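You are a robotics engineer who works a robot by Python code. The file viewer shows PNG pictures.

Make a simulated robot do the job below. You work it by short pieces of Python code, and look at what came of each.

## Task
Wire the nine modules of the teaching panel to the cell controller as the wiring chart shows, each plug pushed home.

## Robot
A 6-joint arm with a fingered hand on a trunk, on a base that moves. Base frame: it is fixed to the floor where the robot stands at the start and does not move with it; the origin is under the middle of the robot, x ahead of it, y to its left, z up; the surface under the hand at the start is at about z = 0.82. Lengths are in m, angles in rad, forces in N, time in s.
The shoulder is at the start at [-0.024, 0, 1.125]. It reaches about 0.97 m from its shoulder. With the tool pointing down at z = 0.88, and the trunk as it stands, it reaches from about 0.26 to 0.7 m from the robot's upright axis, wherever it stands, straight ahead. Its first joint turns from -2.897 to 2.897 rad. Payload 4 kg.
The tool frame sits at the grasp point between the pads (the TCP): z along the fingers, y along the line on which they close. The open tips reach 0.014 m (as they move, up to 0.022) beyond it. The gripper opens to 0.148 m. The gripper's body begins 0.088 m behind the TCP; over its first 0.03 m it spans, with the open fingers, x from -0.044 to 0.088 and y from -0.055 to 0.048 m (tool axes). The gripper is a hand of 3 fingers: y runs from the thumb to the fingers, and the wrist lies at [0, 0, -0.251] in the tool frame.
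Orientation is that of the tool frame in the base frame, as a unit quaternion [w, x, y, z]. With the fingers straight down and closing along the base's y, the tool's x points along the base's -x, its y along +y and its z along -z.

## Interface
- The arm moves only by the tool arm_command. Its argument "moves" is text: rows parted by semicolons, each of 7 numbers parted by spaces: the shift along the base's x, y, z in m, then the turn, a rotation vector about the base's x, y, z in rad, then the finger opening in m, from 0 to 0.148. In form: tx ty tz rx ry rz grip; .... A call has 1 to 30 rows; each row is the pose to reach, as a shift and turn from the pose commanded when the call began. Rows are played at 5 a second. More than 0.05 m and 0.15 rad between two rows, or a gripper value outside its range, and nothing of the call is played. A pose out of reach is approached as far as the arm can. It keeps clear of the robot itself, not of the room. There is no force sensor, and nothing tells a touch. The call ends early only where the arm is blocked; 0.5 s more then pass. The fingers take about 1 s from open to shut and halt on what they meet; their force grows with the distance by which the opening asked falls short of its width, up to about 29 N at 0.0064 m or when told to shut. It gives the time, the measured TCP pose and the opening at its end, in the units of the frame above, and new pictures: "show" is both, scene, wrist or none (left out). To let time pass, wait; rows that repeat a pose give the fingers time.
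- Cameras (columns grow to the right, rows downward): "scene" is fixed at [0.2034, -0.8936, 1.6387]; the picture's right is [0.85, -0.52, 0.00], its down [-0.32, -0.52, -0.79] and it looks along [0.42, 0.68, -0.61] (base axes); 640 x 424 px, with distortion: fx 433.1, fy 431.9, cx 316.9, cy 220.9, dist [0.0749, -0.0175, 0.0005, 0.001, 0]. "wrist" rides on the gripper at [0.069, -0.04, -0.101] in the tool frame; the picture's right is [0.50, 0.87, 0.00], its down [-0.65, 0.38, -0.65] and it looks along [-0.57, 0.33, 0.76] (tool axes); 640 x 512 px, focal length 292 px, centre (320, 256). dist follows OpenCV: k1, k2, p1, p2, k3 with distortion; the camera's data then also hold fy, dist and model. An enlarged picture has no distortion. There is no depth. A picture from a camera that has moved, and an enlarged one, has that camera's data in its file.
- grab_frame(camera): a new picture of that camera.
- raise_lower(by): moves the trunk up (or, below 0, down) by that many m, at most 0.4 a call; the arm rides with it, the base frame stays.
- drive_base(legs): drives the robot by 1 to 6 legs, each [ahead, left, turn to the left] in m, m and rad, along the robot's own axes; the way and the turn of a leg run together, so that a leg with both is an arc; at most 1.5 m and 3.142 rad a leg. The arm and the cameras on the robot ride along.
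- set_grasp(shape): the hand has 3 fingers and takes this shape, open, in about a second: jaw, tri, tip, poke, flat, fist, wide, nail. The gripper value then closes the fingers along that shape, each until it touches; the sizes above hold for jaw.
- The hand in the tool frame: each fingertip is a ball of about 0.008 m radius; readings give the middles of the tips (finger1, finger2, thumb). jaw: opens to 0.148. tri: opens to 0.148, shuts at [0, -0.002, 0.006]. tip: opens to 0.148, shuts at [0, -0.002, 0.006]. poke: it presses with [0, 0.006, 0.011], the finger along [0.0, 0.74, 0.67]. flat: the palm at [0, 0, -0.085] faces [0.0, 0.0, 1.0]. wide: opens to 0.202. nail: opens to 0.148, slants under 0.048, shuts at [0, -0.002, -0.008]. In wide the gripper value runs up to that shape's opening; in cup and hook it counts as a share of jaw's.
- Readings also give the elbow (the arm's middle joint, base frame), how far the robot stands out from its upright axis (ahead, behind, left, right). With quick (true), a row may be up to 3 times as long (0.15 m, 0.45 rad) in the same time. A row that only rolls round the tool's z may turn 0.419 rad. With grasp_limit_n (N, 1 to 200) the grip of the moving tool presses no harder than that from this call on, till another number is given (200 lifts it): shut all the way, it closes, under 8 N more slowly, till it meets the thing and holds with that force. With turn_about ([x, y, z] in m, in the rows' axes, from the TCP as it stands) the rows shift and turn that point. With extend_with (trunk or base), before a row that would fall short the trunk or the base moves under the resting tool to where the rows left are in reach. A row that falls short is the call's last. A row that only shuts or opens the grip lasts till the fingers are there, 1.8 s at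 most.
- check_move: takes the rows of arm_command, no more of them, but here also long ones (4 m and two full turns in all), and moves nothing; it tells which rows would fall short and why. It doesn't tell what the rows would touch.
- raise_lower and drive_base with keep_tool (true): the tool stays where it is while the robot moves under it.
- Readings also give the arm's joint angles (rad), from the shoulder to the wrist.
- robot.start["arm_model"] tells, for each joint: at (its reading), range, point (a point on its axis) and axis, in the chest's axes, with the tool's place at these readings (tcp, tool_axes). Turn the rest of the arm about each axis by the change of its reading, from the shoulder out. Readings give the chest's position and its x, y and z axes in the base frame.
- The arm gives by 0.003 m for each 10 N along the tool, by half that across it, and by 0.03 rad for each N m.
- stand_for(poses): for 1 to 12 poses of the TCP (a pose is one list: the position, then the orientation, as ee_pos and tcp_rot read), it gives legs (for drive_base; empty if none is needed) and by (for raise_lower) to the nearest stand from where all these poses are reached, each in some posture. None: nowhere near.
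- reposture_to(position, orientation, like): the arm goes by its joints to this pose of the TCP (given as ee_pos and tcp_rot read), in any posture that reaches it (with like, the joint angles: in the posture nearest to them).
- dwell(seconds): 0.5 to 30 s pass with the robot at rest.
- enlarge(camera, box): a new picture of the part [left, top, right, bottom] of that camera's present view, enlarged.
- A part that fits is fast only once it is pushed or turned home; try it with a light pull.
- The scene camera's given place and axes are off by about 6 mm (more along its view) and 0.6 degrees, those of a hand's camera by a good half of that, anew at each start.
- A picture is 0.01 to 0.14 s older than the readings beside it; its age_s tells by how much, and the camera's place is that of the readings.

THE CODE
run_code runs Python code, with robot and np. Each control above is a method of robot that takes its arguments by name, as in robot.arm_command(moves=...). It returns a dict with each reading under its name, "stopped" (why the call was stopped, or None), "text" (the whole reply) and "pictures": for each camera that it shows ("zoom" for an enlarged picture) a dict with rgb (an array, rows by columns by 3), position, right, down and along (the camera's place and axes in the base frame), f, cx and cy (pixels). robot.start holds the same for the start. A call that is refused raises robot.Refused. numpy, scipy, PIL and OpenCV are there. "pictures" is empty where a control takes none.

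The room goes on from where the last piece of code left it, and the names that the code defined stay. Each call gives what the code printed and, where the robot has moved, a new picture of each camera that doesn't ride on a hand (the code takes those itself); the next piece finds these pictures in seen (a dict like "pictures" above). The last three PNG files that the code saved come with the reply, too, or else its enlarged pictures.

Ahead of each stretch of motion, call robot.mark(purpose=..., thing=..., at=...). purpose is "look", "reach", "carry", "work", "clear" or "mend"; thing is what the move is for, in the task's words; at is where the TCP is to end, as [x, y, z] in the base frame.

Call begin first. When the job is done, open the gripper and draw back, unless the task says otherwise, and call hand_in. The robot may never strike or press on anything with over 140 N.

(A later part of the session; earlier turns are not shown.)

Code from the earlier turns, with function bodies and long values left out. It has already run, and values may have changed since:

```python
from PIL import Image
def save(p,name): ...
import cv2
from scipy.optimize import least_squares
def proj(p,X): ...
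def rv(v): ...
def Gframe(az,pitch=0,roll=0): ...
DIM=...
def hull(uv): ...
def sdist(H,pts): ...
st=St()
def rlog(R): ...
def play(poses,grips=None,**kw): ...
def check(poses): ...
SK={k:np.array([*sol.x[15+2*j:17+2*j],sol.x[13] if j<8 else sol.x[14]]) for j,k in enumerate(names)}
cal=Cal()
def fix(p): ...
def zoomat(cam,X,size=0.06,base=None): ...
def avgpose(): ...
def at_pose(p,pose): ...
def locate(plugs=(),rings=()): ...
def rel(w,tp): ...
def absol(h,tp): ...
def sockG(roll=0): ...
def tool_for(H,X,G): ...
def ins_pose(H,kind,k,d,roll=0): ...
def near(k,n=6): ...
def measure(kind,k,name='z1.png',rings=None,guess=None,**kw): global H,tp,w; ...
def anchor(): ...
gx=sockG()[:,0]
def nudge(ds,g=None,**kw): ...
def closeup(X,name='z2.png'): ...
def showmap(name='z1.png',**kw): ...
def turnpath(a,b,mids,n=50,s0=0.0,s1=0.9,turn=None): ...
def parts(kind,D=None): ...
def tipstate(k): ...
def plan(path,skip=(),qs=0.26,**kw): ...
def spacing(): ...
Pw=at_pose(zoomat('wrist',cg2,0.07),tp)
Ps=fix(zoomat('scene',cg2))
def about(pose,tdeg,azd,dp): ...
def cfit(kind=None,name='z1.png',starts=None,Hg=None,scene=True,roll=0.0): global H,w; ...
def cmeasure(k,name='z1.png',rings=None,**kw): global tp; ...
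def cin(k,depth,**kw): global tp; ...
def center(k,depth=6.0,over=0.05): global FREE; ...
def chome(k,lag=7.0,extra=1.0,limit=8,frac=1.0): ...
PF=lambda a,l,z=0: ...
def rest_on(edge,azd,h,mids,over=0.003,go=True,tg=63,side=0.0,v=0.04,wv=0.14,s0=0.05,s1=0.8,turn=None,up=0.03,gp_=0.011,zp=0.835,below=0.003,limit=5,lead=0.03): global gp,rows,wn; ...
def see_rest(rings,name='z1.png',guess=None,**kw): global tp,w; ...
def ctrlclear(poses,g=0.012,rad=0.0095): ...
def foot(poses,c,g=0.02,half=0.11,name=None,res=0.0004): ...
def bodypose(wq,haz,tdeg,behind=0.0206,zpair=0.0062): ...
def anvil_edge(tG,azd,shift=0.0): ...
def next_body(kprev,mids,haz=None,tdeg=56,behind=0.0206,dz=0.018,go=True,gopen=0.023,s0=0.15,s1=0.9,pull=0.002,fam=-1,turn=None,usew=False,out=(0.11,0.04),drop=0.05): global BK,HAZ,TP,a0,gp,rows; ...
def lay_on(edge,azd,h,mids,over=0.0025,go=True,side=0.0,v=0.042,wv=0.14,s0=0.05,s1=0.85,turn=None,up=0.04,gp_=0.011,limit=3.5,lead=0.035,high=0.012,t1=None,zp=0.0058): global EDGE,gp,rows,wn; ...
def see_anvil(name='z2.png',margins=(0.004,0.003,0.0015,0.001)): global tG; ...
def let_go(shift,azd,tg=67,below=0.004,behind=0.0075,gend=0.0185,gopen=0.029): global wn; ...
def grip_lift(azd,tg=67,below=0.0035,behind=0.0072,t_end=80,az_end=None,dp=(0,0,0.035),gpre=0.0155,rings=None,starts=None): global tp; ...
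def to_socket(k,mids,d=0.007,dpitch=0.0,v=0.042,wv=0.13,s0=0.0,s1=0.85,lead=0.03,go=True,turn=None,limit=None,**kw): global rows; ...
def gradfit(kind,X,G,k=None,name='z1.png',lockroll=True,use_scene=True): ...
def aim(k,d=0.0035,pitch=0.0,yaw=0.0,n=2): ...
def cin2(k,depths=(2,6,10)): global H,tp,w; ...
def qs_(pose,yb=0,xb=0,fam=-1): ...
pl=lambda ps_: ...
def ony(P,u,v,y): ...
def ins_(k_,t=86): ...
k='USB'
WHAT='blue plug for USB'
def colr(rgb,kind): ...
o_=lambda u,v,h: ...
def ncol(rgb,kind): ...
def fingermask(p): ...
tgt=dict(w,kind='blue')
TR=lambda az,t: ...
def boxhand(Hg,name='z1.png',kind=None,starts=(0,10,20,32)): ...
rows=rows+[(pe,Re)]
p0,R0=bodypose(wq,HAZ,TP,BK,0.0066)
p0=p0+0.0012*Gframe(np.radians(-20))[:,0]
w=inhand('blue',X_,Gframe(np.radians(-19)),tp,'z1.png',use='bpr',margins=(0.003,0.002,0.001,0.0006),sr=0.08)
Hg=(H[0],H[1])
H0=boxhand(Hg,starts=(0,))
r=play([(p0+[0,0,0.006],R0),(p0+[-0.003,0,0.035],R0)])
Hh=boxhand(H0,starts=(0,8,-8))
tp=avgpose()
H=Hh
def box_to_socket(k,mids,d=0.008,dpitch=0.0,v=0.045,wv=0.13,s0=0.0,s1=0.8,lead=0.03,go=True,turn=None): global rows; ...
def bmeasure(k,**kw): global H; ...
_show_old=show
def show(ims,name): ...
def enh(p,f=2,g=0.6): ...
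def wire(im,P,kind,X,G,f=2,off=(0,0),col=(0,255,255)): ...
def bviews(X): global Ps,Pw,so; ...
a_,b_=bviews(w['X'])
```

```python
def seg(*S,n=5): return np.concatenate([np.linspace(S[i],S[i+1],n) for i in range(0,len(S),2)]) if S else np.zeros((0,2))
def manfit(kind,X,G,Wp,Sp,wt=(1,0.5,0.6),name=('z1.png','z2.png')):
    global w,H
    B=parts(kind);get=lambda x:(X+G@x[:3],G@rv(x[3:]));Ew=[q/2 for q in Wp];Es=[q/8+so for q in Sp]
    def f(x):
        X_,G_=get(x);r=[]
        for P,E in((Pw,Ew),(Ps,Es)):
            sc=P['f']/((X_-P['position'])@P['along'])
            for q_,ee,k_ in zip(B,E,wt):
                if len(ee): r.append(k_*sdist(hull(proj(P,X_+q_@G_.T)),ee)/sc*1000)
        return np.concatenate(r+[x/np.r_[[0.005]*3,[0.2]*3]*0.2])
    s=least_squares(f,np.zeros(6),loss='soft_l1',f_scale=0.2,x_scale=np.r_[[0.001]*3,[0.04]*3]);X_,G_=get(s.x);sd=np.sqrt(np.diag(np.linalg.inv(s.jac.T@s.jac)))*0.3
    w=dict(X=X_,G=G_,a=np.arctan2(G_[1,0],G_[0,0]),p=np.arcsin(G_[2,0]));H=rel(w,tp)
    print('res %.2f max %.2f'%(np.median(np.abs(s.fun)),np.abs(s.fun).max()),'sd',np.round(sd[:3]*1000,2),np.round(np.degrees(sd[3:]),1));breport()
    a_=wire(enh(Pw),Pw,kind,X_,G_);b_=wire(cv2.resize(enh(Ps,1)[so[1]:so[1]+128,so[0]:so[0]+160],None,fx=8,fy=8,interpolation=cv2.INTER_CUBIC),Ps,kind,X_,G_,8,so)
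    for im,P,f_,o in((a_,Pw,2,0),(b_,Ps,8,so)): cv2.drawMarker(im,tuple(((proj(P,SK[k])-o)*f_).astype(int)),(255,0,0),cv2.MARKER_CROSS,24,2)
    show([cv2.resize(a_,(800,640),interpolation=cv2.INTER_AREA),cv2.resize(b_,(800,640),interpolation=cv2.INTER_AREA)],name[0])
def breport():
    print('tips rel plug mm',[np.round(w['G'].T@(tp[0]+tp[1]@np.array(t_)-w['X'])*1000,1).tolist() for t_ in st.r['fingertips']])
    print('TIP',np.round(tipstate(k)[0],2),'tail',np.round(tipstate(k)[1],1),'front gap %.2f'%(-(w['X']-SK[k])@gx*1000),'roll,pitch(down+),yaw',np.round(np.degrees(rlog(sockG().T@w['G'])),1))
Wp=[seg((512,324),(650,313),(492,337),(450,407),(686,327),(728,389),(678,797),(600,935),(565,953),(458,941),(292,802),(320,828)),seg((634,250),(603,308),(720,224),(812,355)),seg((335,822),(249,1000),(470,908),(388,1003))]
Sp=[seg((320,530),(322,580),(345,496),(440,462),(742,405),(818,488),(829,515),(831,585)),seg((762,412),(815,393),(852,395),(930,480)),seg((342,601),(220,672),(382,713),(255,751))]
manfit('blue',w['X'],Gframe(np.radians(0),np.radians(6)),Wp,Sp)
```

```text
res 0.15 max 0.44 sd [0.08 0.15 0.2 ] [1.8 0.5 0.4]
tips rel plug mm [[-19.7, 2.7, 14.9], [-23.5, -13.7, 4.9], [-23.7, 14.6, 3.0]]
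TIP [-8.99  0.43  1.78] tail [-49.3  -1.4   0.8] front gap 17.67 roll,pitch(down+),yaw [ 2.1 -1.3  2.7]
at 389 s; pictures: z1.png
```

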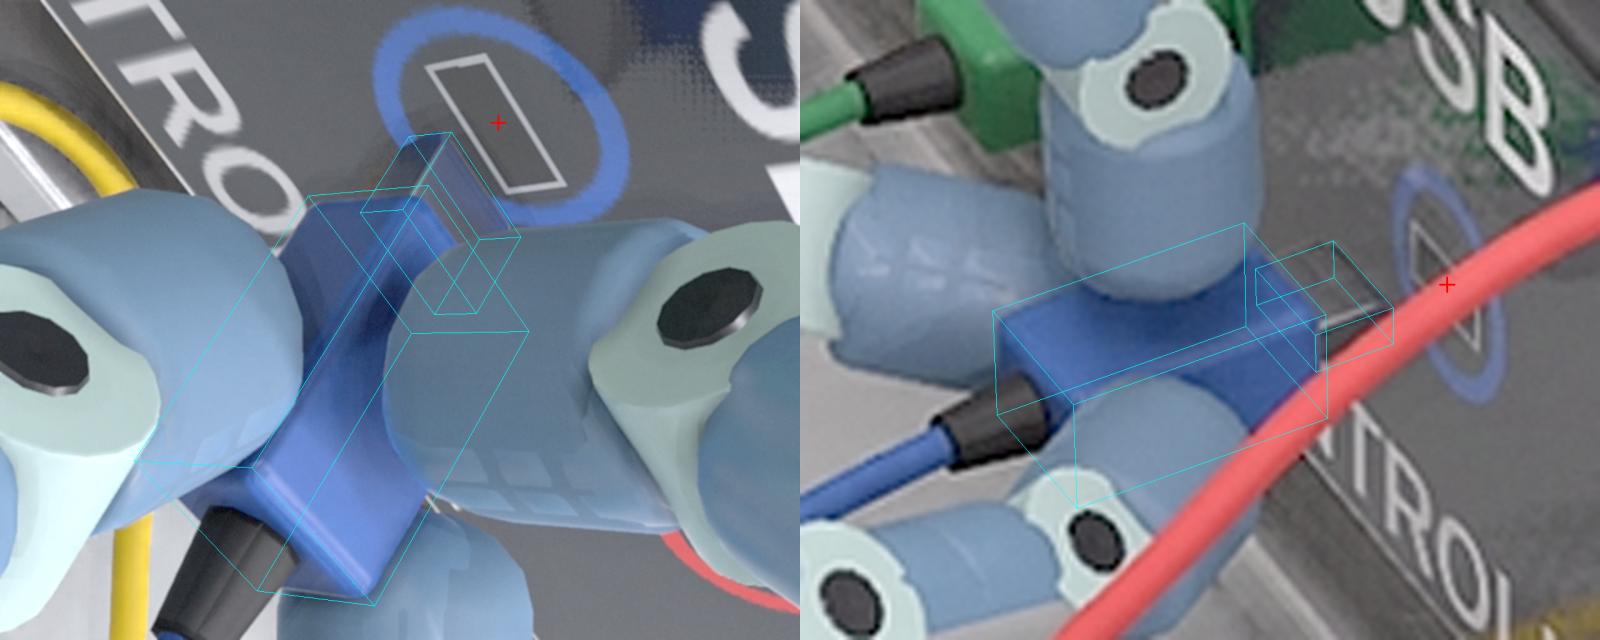

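```python
print(DIM)
breport()
a_,b_=bviews(w['X'])
Image.fromarray(wire(a_,Pw,'blue',w['X'],w['G'])).save('z1.png');Image.fromarray(wire(b_,Ps,'blue',w['X'],w['G'],8,so)).save('z2.png')
save(robot.grab_frame(camera='scene')['pictures']['scene'],'z3.png')
```

```text
{'red': {'L': 0.028, 'r': 0.0064, 'pl': 0.0093, 'pr': 0.00265}, 'yellow': {'L': 0.028, 'r': 0.0064, 'pl': 0.0137, 'pr': 0.00172}, 'green': {'L': 0.0278, 'w': 0.0165, 'h': 0.013, 'pl': 0.0119, 'pw': 0.0118, 'ph': 0.0078}, 'blue': {'L': 0.0277, 'w': 0.0165, 'h': 0.013, 'pl': 0.0087, 'pw': 0.012, 'ph': 0.0046}}
tips rel plug mm [[-19.7, 2.7, 14.9], [-23.5, -13.7, 4.9], [-23.7, 14.6, 3.0]]
TIP [-8.99  0.43  1.78] tail [-49.3  -1.4   0.8] front gap 17.67 roll,pitch(down+),yaw [ 2.1 -1.3  2.7]
at 389 s; pictures: z1.png, z2.png, z3.png
```

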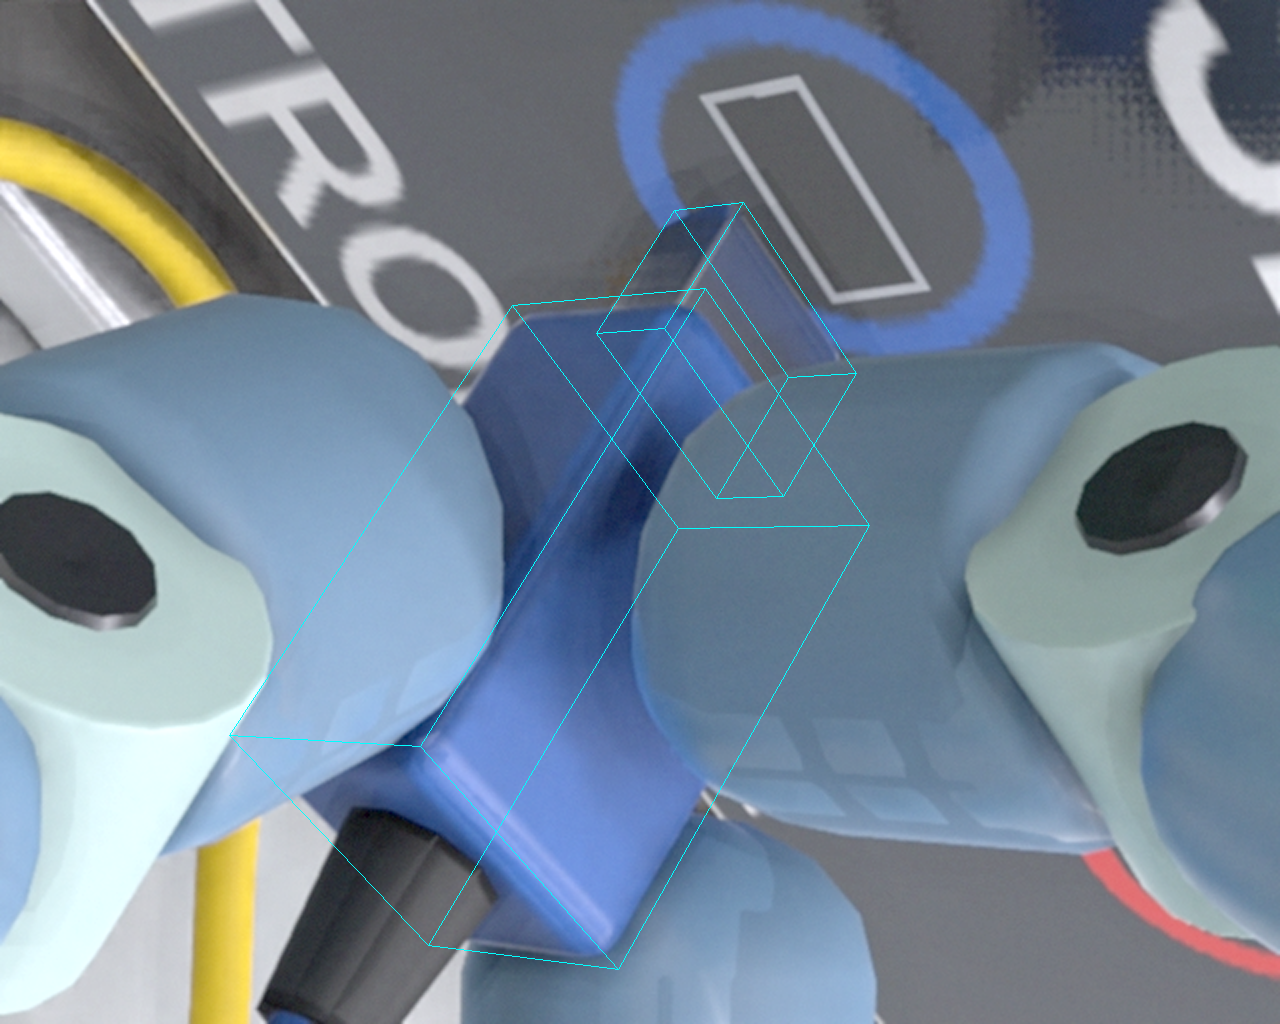

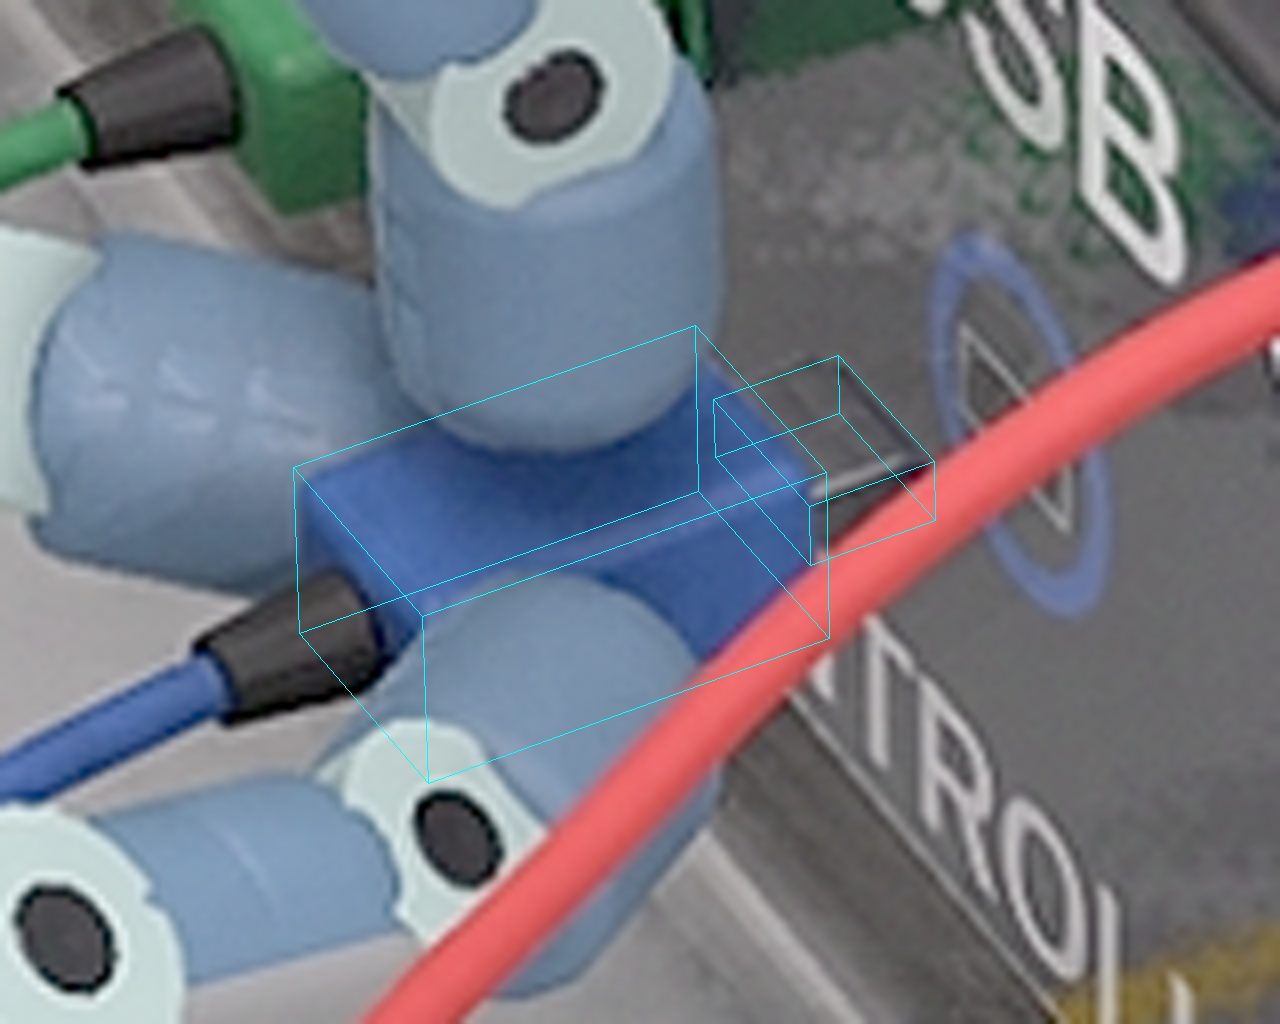

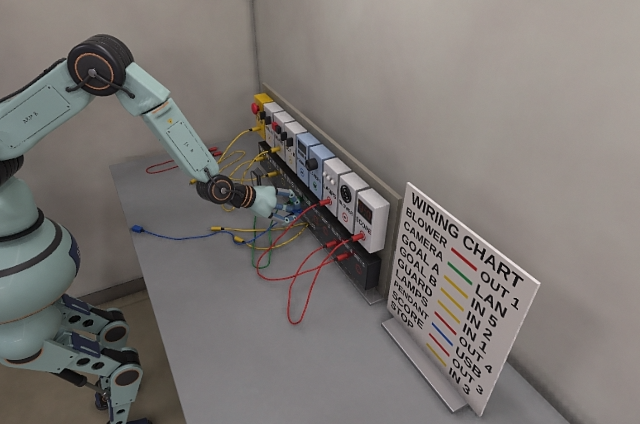

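```python
robot.mark(purpose='carry',thing=WHAT,at=[float(x) for x in ins_pose(H,'blue',k,0.002)[0]])
aim(k,d=0.002)
tp=locate([],near(k,8));X_,G_=absol(H,tp);w=dict(X=X_,G=G_,a=np.arctan2(G_[1,0],G_[0,0]),p=np.arcsin(G_[2,0]));anchor();breport()
a_,b_=bviews(w['X'])
Image.fromarray(wire(a_,Pw,'blue',w['X'],w['G'])).save('z1.png');Image.fromarray(wire(b_,Ps,'blue',w['X'],w['G'],8,so)).save('z2.png')
```

```text
t 390.1 stopped: None pos [ 0.7024 -0.0068  0.9078] err mm [ 0.6 -0.7 -0.9] deg [-0.05 -0.01  0.11] gap 0.017 q [26, 43, 0, 103, -32, -33, 79]
[[0.0073, 0.0049, 0.0028], [-0.0137, 0.0109, 0.006], [-0.0001, -0.0149, 0.0053]]
true [ 0.7019 -0.0064  0.9088] true-cmd mm [ 0.07 -0.26  0.12] [-0.03 -0.05  0.08] 4
tips rel plug mm [[-17.2, 1.9, 17.4], [-24.0, -13.7, 3.4], [-23.4, 15.4, 2.2]]
TIP [-1.22  0.82  1.56] tail [-41.6   0.6   1.4] front gap 9.92 roll,pitch(down+),yaw [ 0.  -0.2  0.4]
at 390 s; pictures: scene, z1.png, z2.png
```

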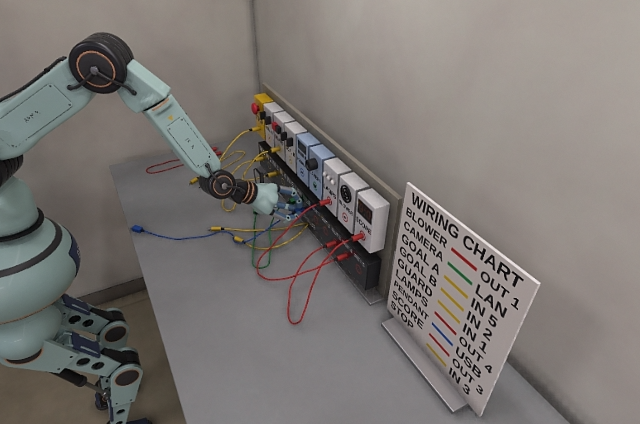

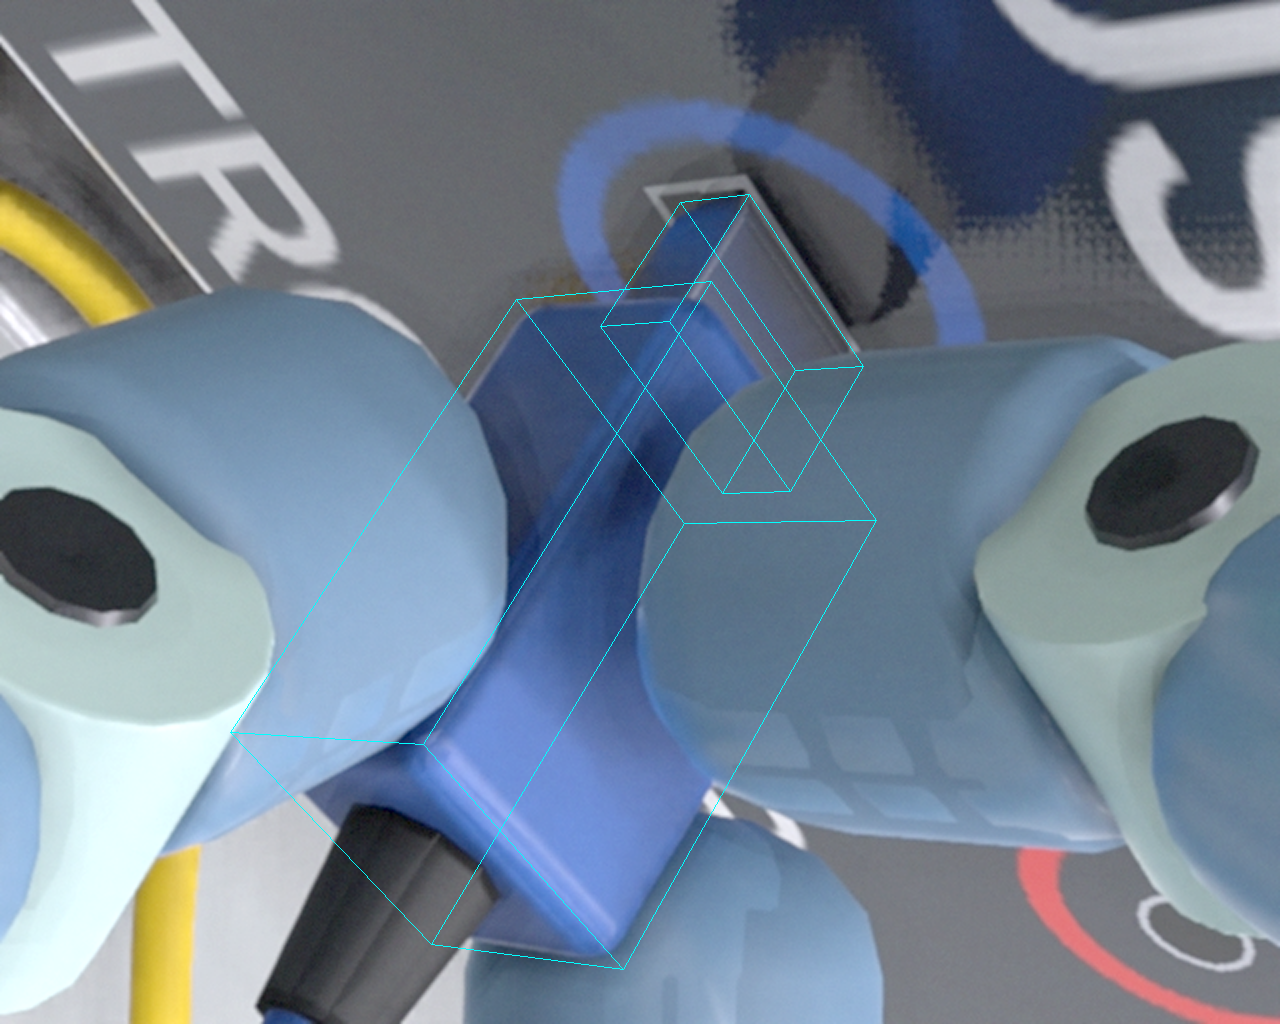

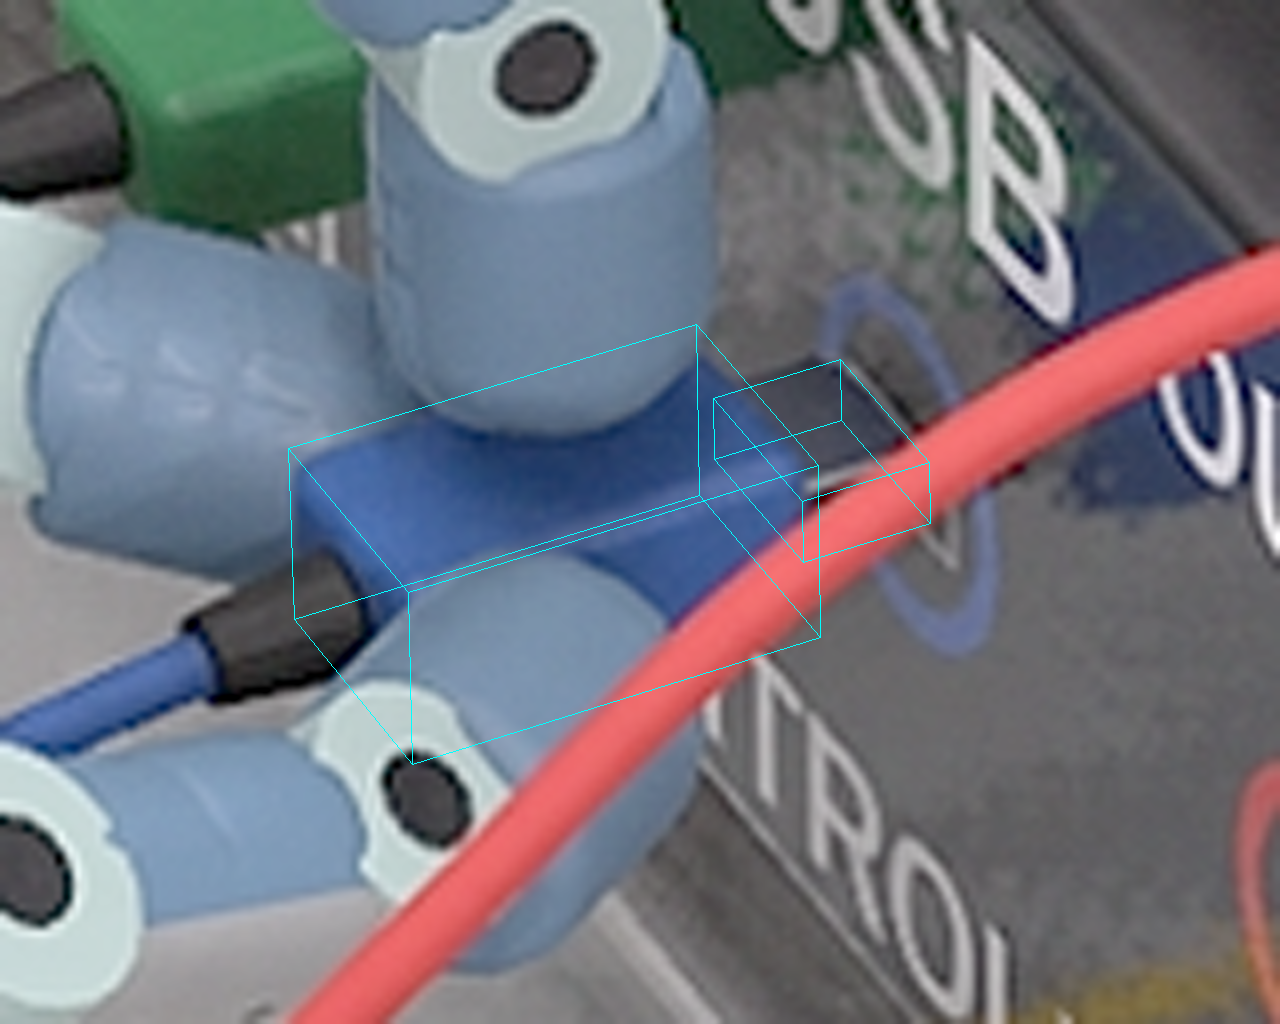

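```python
def bshow(name=('z1.png','z2.png'),upd=True):
    global tp,w
    tp=locate([],near(k,8))
    if upd:
        X_,G_=absol(H,tp);w=dict(X=X_,G=G_,a=np.arctan2(G_[1,0],G_[0,0]),p=np.arcsin(G_[2,0]))
    anchor();breport();print('axial true-cmd %.2f'%((tp[0]-st.p)@gx*1000))
    a_,b_=bviews(w['X'])
    Image.fromarray(wire(a_,Pw,tgt['kind'],w['X'],w['G'])).save(name[0]);Image.fromarray(wire(b_,Ps,tgt['kind'],w['X'],w['G'],8,so)).save(name[1])
FREE=(tp[0]-st.p)@gx*1000
robot.mark(purpose='work',thing=WHAT+': push into '+k,at=[float(x) for x in ins_pose(H,'blue',k,-DIM['blue']['pl'])[0]])
r=nudge([[0.3,-0.85,-1.65]]);print(r['fingertips']);bshow()
```

```text
t 390.5 stopped: None pos [ 0.7009 -0.0082  0.9074] err mm [-1.1 -1.2  0.4] deg [-0.05 -0.01  0.11] gap 0.0173 q [26, 43, 0, 103, -32, -33, 79]
[[0.0073, 0.0049, 0.0028], [-0.0137, 0.0109, 0.006], [-0.0001, -0.0149, 0.0053]]
true [ 0.7023 -0.0078  0.9075] true-cmd mm [ 0.22 -0.81  0.44] [-0.04 -0.04  0.09] 4
tips rel plug mm [[-17.2, 1.9, 17.4], [-24.0, -13.7, 3.4], [-23.4, 15.4, 2.2]]
TIP [-0.73 -0.56  0.23] tail [-41.1  -0.8   0.1] front gap 9.43 roll,pitch(down+),yaw [ 0.  -0.2  0.4]
axial true-cmd 0.28
at 391 s; pictures: scene, z1.png, z2.png
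```

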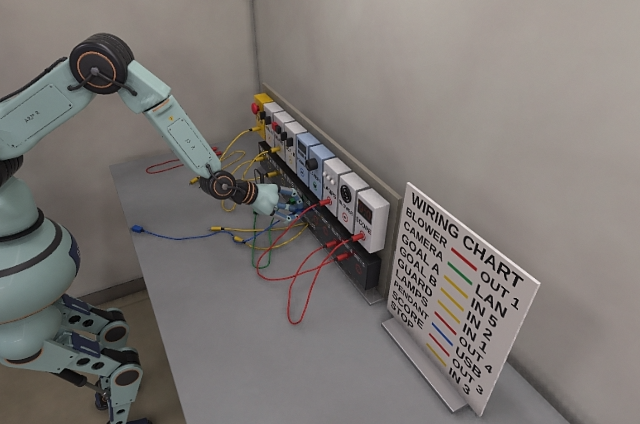

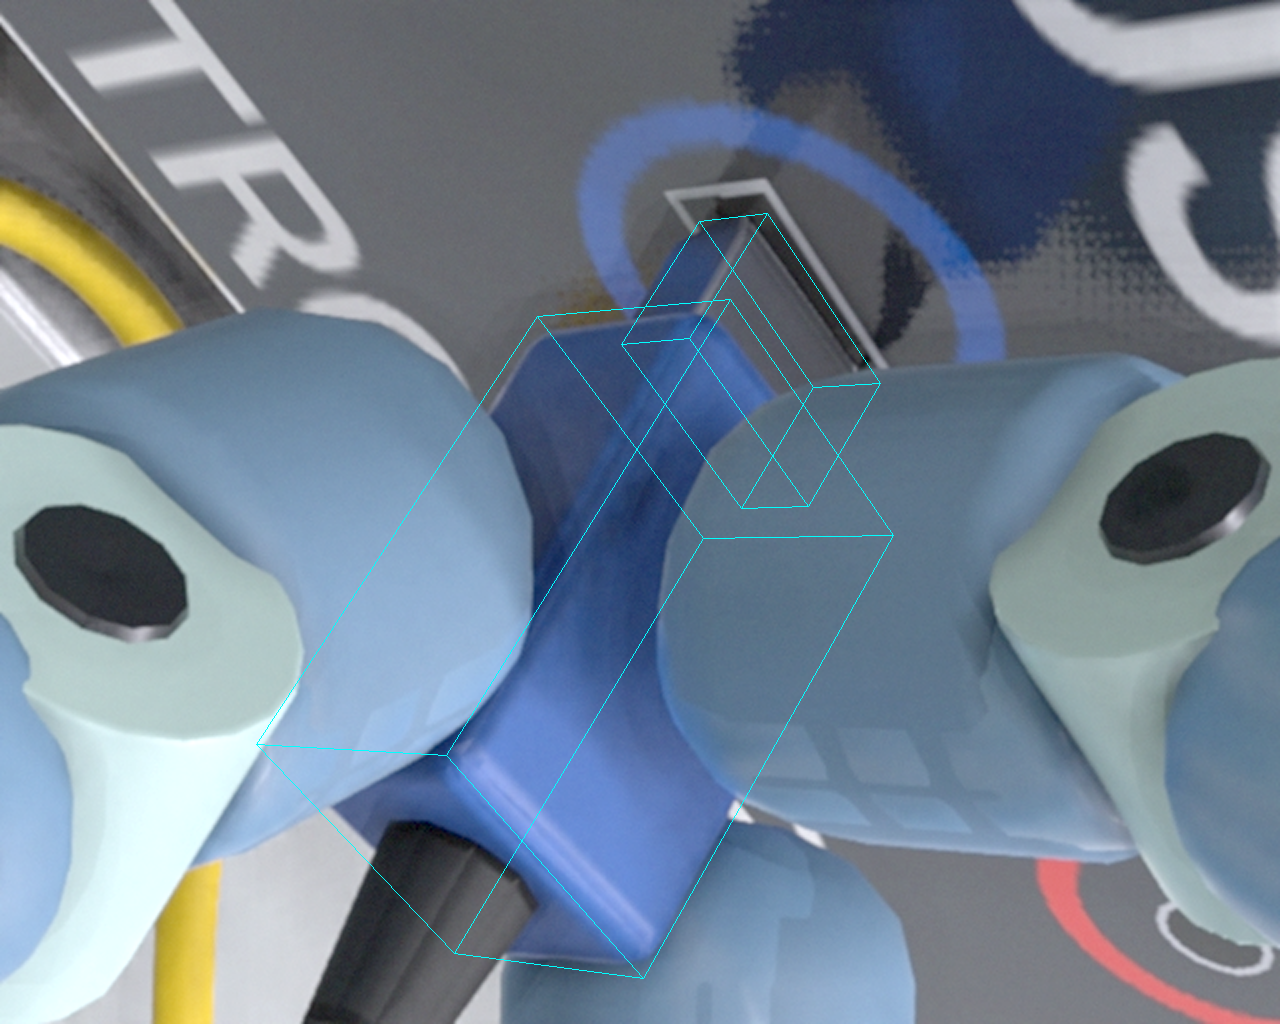

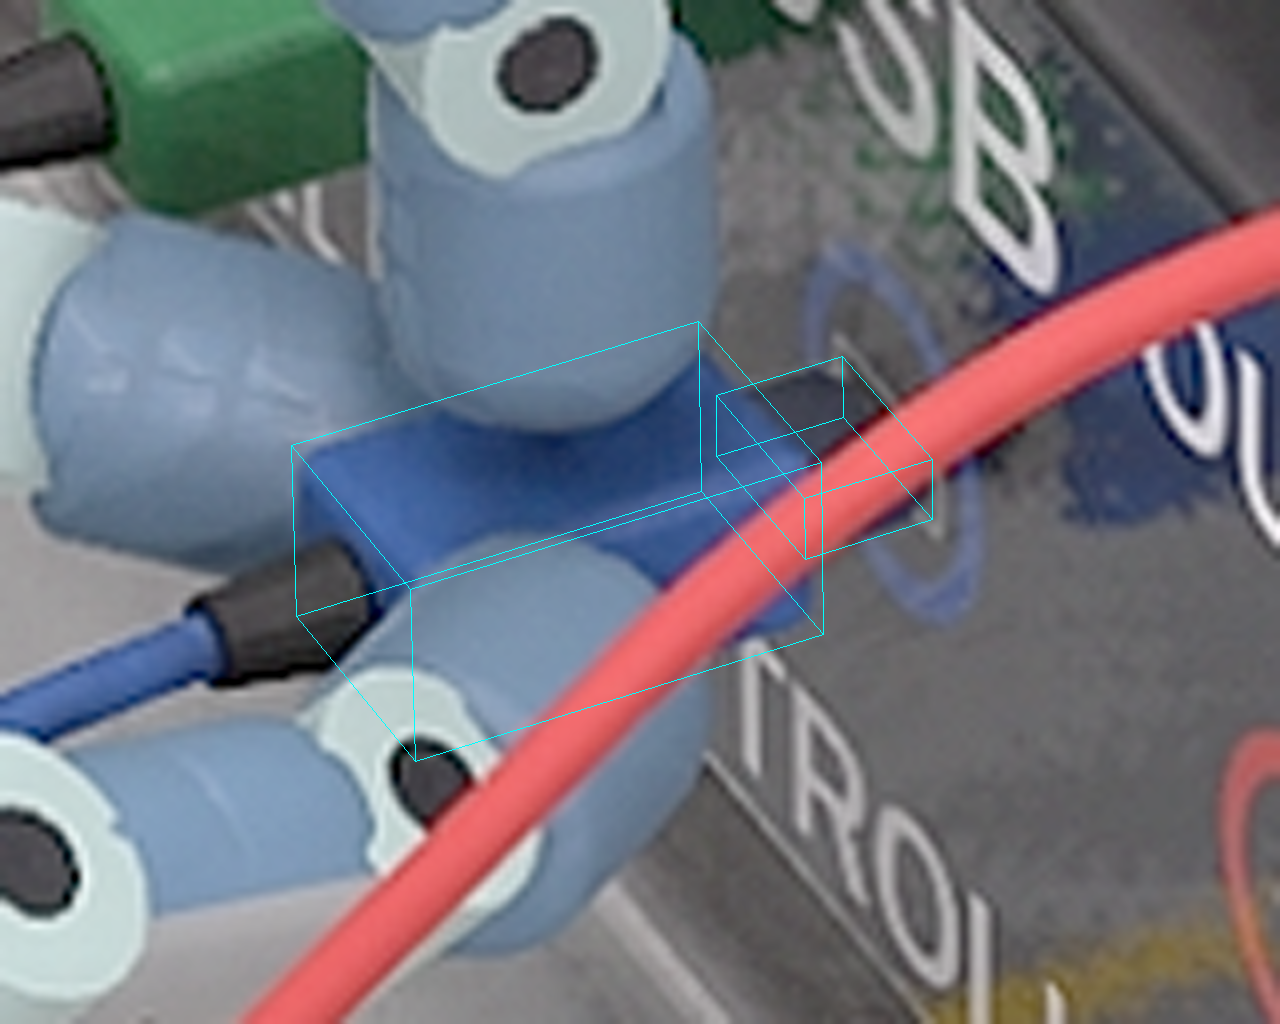

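```python
FREE=(tp[0]-st.p)@gx*1000
r=nudge([[0.6,0.4,0.4],[2.8,0.4,0.4],[5.5,0.5,0.1]]);print(r['fingertips']);bshow()
```

```text
t 391.9 stopped: None pos [ 0.7051 -0.0066  0.9056] err mm [-2.5  0.3 -1.5] deg [0.15 0.03 0.22] gap 0.0167 q [26, 44, 0, 102, -32, -32, 79]
[[0.007, 0.0041, 0.0035], [-0.0128, 0.0111, 0.0066], [0.0002, -0.0143, 0.0057]]
true [ 0.706  -0.0081  0.9075] true-cmd mm [-1.57 -1.24  0.36] [0.01 0.06 0.05] 4
tips rel plug mm [[-16.9, 2.4, 16.5], [-23.0, -13.5, 3.8], [-22.8, 15.0, 2.4]]
TIP [ 2.99 -0.64  0.18] tail [-37.4  -0.9   0.1] front gap 5.71 roll,pitch(down+),yaw [ 0.1 -0.1  0.3]
axial true-cmd -1.48
at 392 s; pictures: scene, z1.png, z2.png
```

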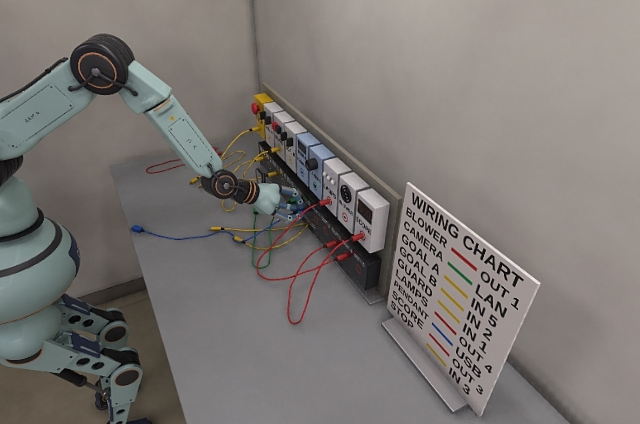

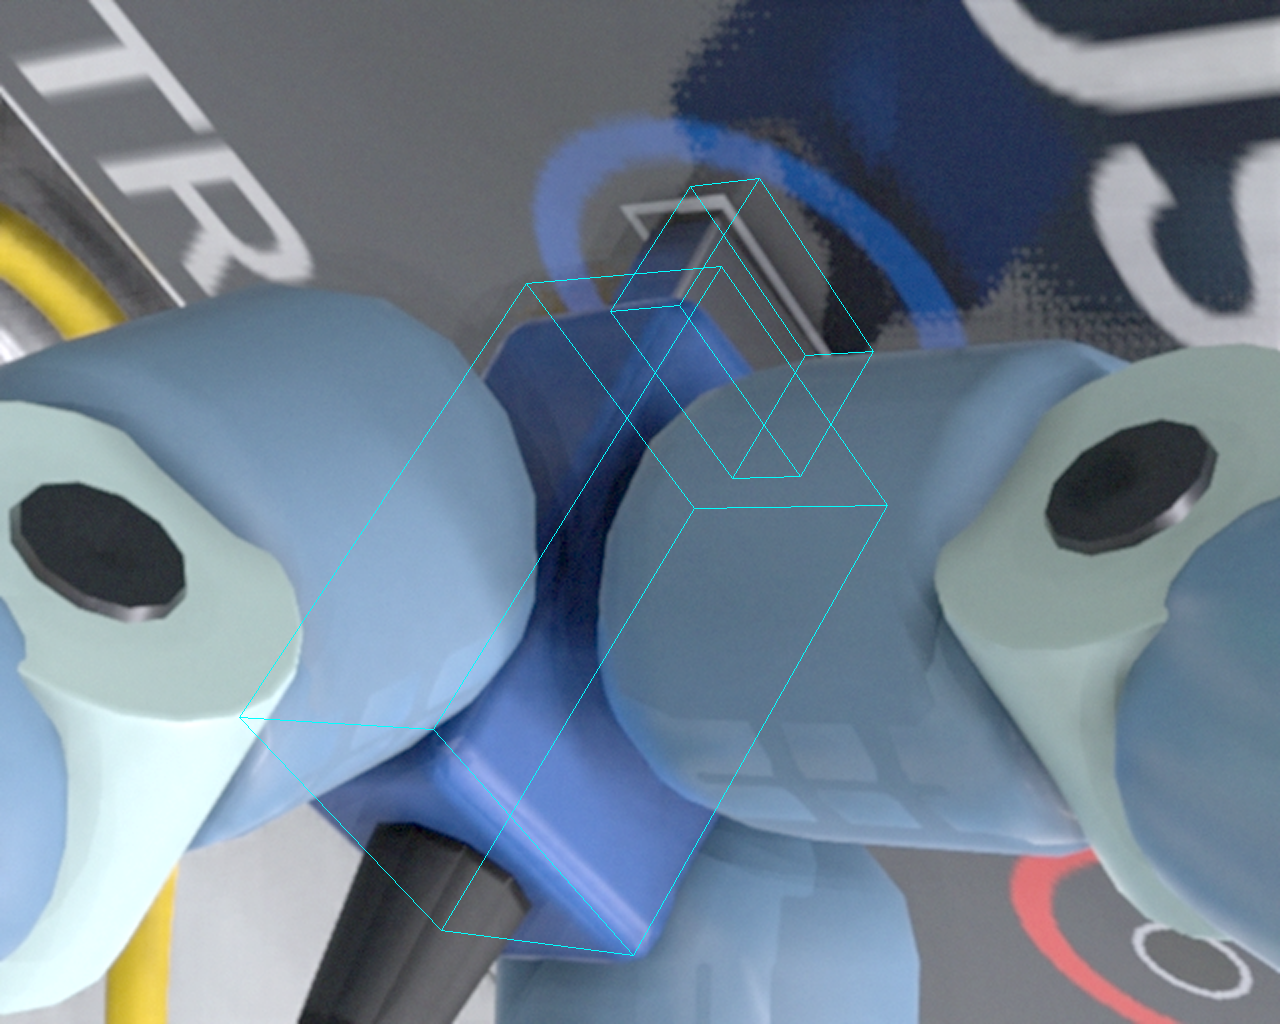

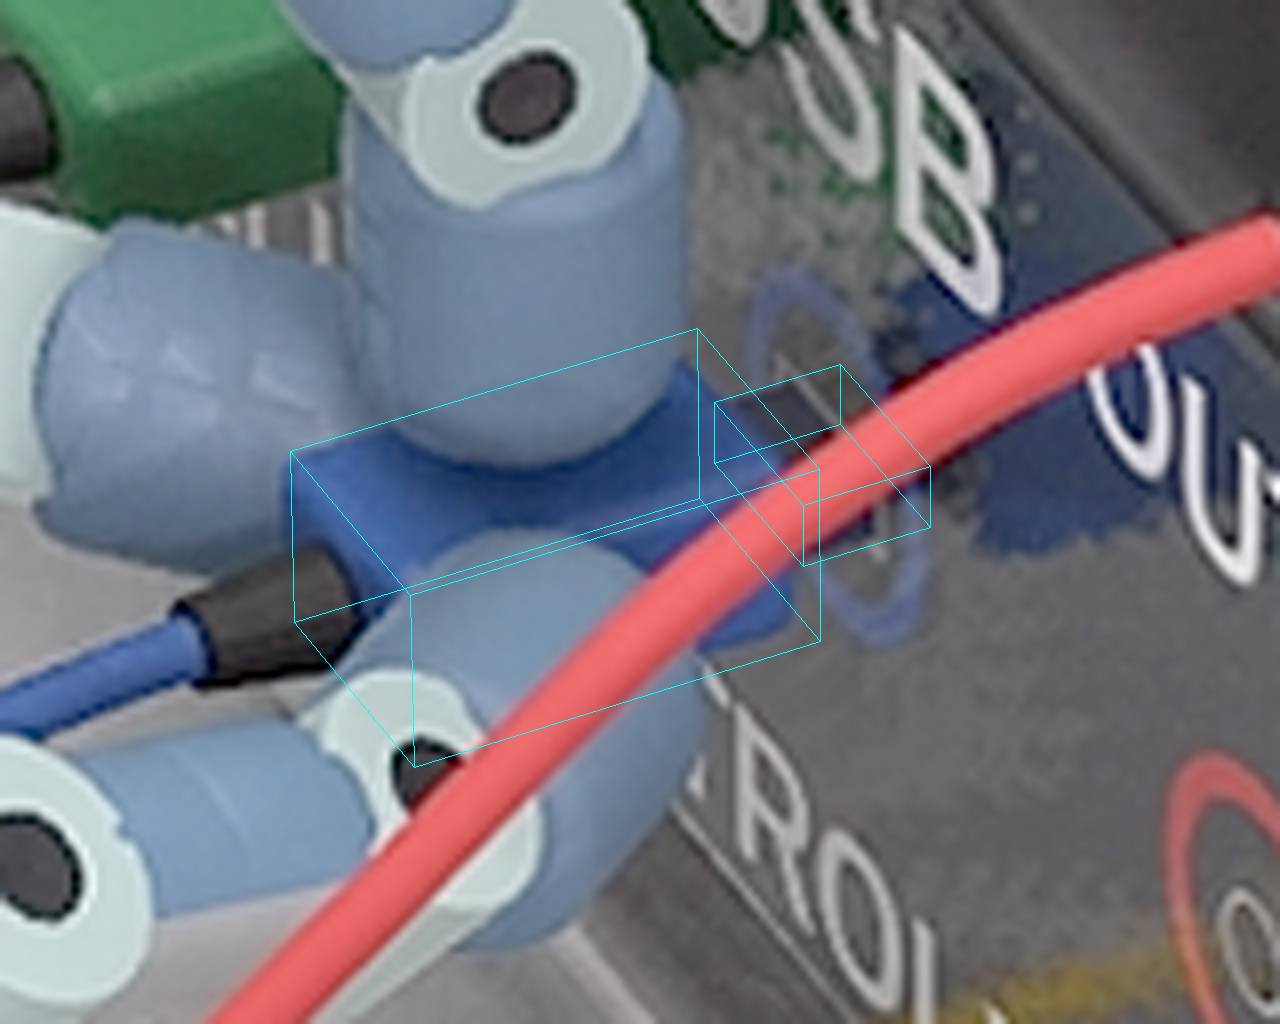

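```python
Wp=[np.r_[seg((535,323),(670,299),(705,310),(748,368),(315,808),(348,843),(505,957),(630,958),(668,925),(712,835),(487,372),(503,345))],seg((640,290),(672,230)),np.zeros((0,2))]
Sp=[seg((305,465),(365,442),(283,495),(284,535),(695,378),(750,432),(791,575),(789,612),(710,652),(770,633)),np.zeros((0,2)),np.zeros((0,2))]
manfit('blue',w['X']-0.001*gx,w['G'],Wp,Sp)
p=zoomat('wrist',SK[k]-0.003*gx,0.02);Image.fromarray(enh(p)).save('z2.png')
```

```text
res 0.13 max 0.64 sd [0.11 0.16 0.18] [1.9 0.6 0.7]
tips rel plug mm [[-15.7, 1.7, 16.0], [-22.4, -12.8, 2.1], [-20.7, 15.6, 2.9]]
TIP [1.7  0.04 0.59] tail [-38.6  -2.2   0.9] front gap 6.98 roll,pitch(down+),yaw [-4.4  0.4  3.2]
at 392 s; pictures: z1.png, z2.png
```

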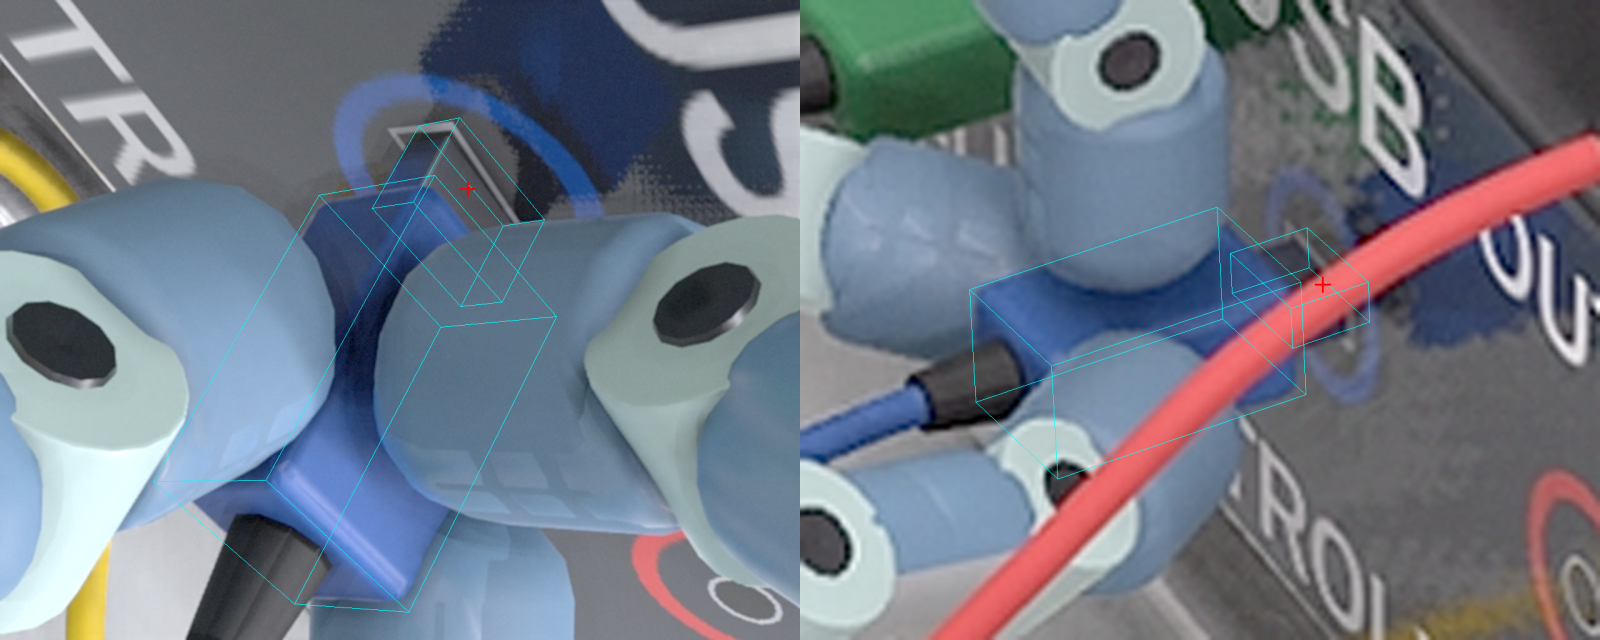

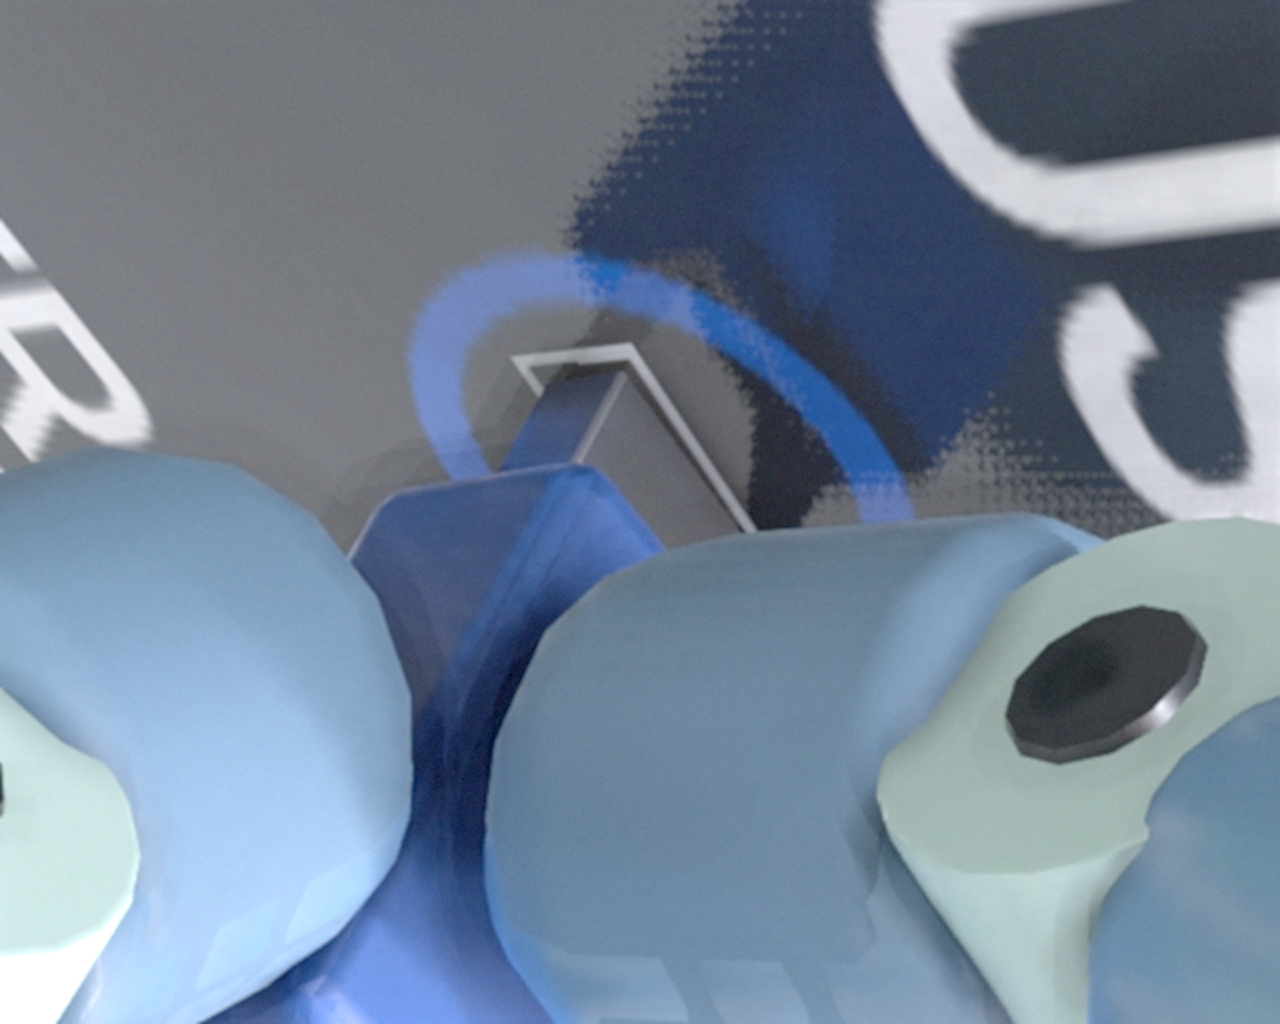

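```python
r=nudge([[0.5,1.3,-0.3],[2.5,1.8,-0.5],[5.0,1.8,-0.5]]);print(r['fingertips']);bshow()
```

```text
t 393.1 stopped: None pos [ 0.7105 -0.0064  0.9065] err mm [-2.2 -0.9 -0.1] deg [ 0.1  -0.01  0.07] gap 0.0169 q [26, 44, 0, 101, -32, -32, 80]
[[0.0042, 0.0016, 0.0009], [-0.0122, 0.0117, 0.0055], [0.0001, -0.0135, 0.0044]]
true [ 0.7106 -0.0071  0.9083] true-cmd mm [-2.13 -1.61  1.65] [ 0.    0.08 -0.05] 4
tips rel plug mm [[-19.8, 3.1, 14.4], [-22.9, -13.1, 3.4], [-21.7, 15.0, 3.9]]
TIP [6.17 1.37 1.38] tail [-34.2  -0.8   1.7] front gap 2.52 roll,pitch(down+),yaw [-4.5  0.4  3.1]
axial true-cmd -2.00
at 393 s; pictures: scene, z1.png, z2.png
```

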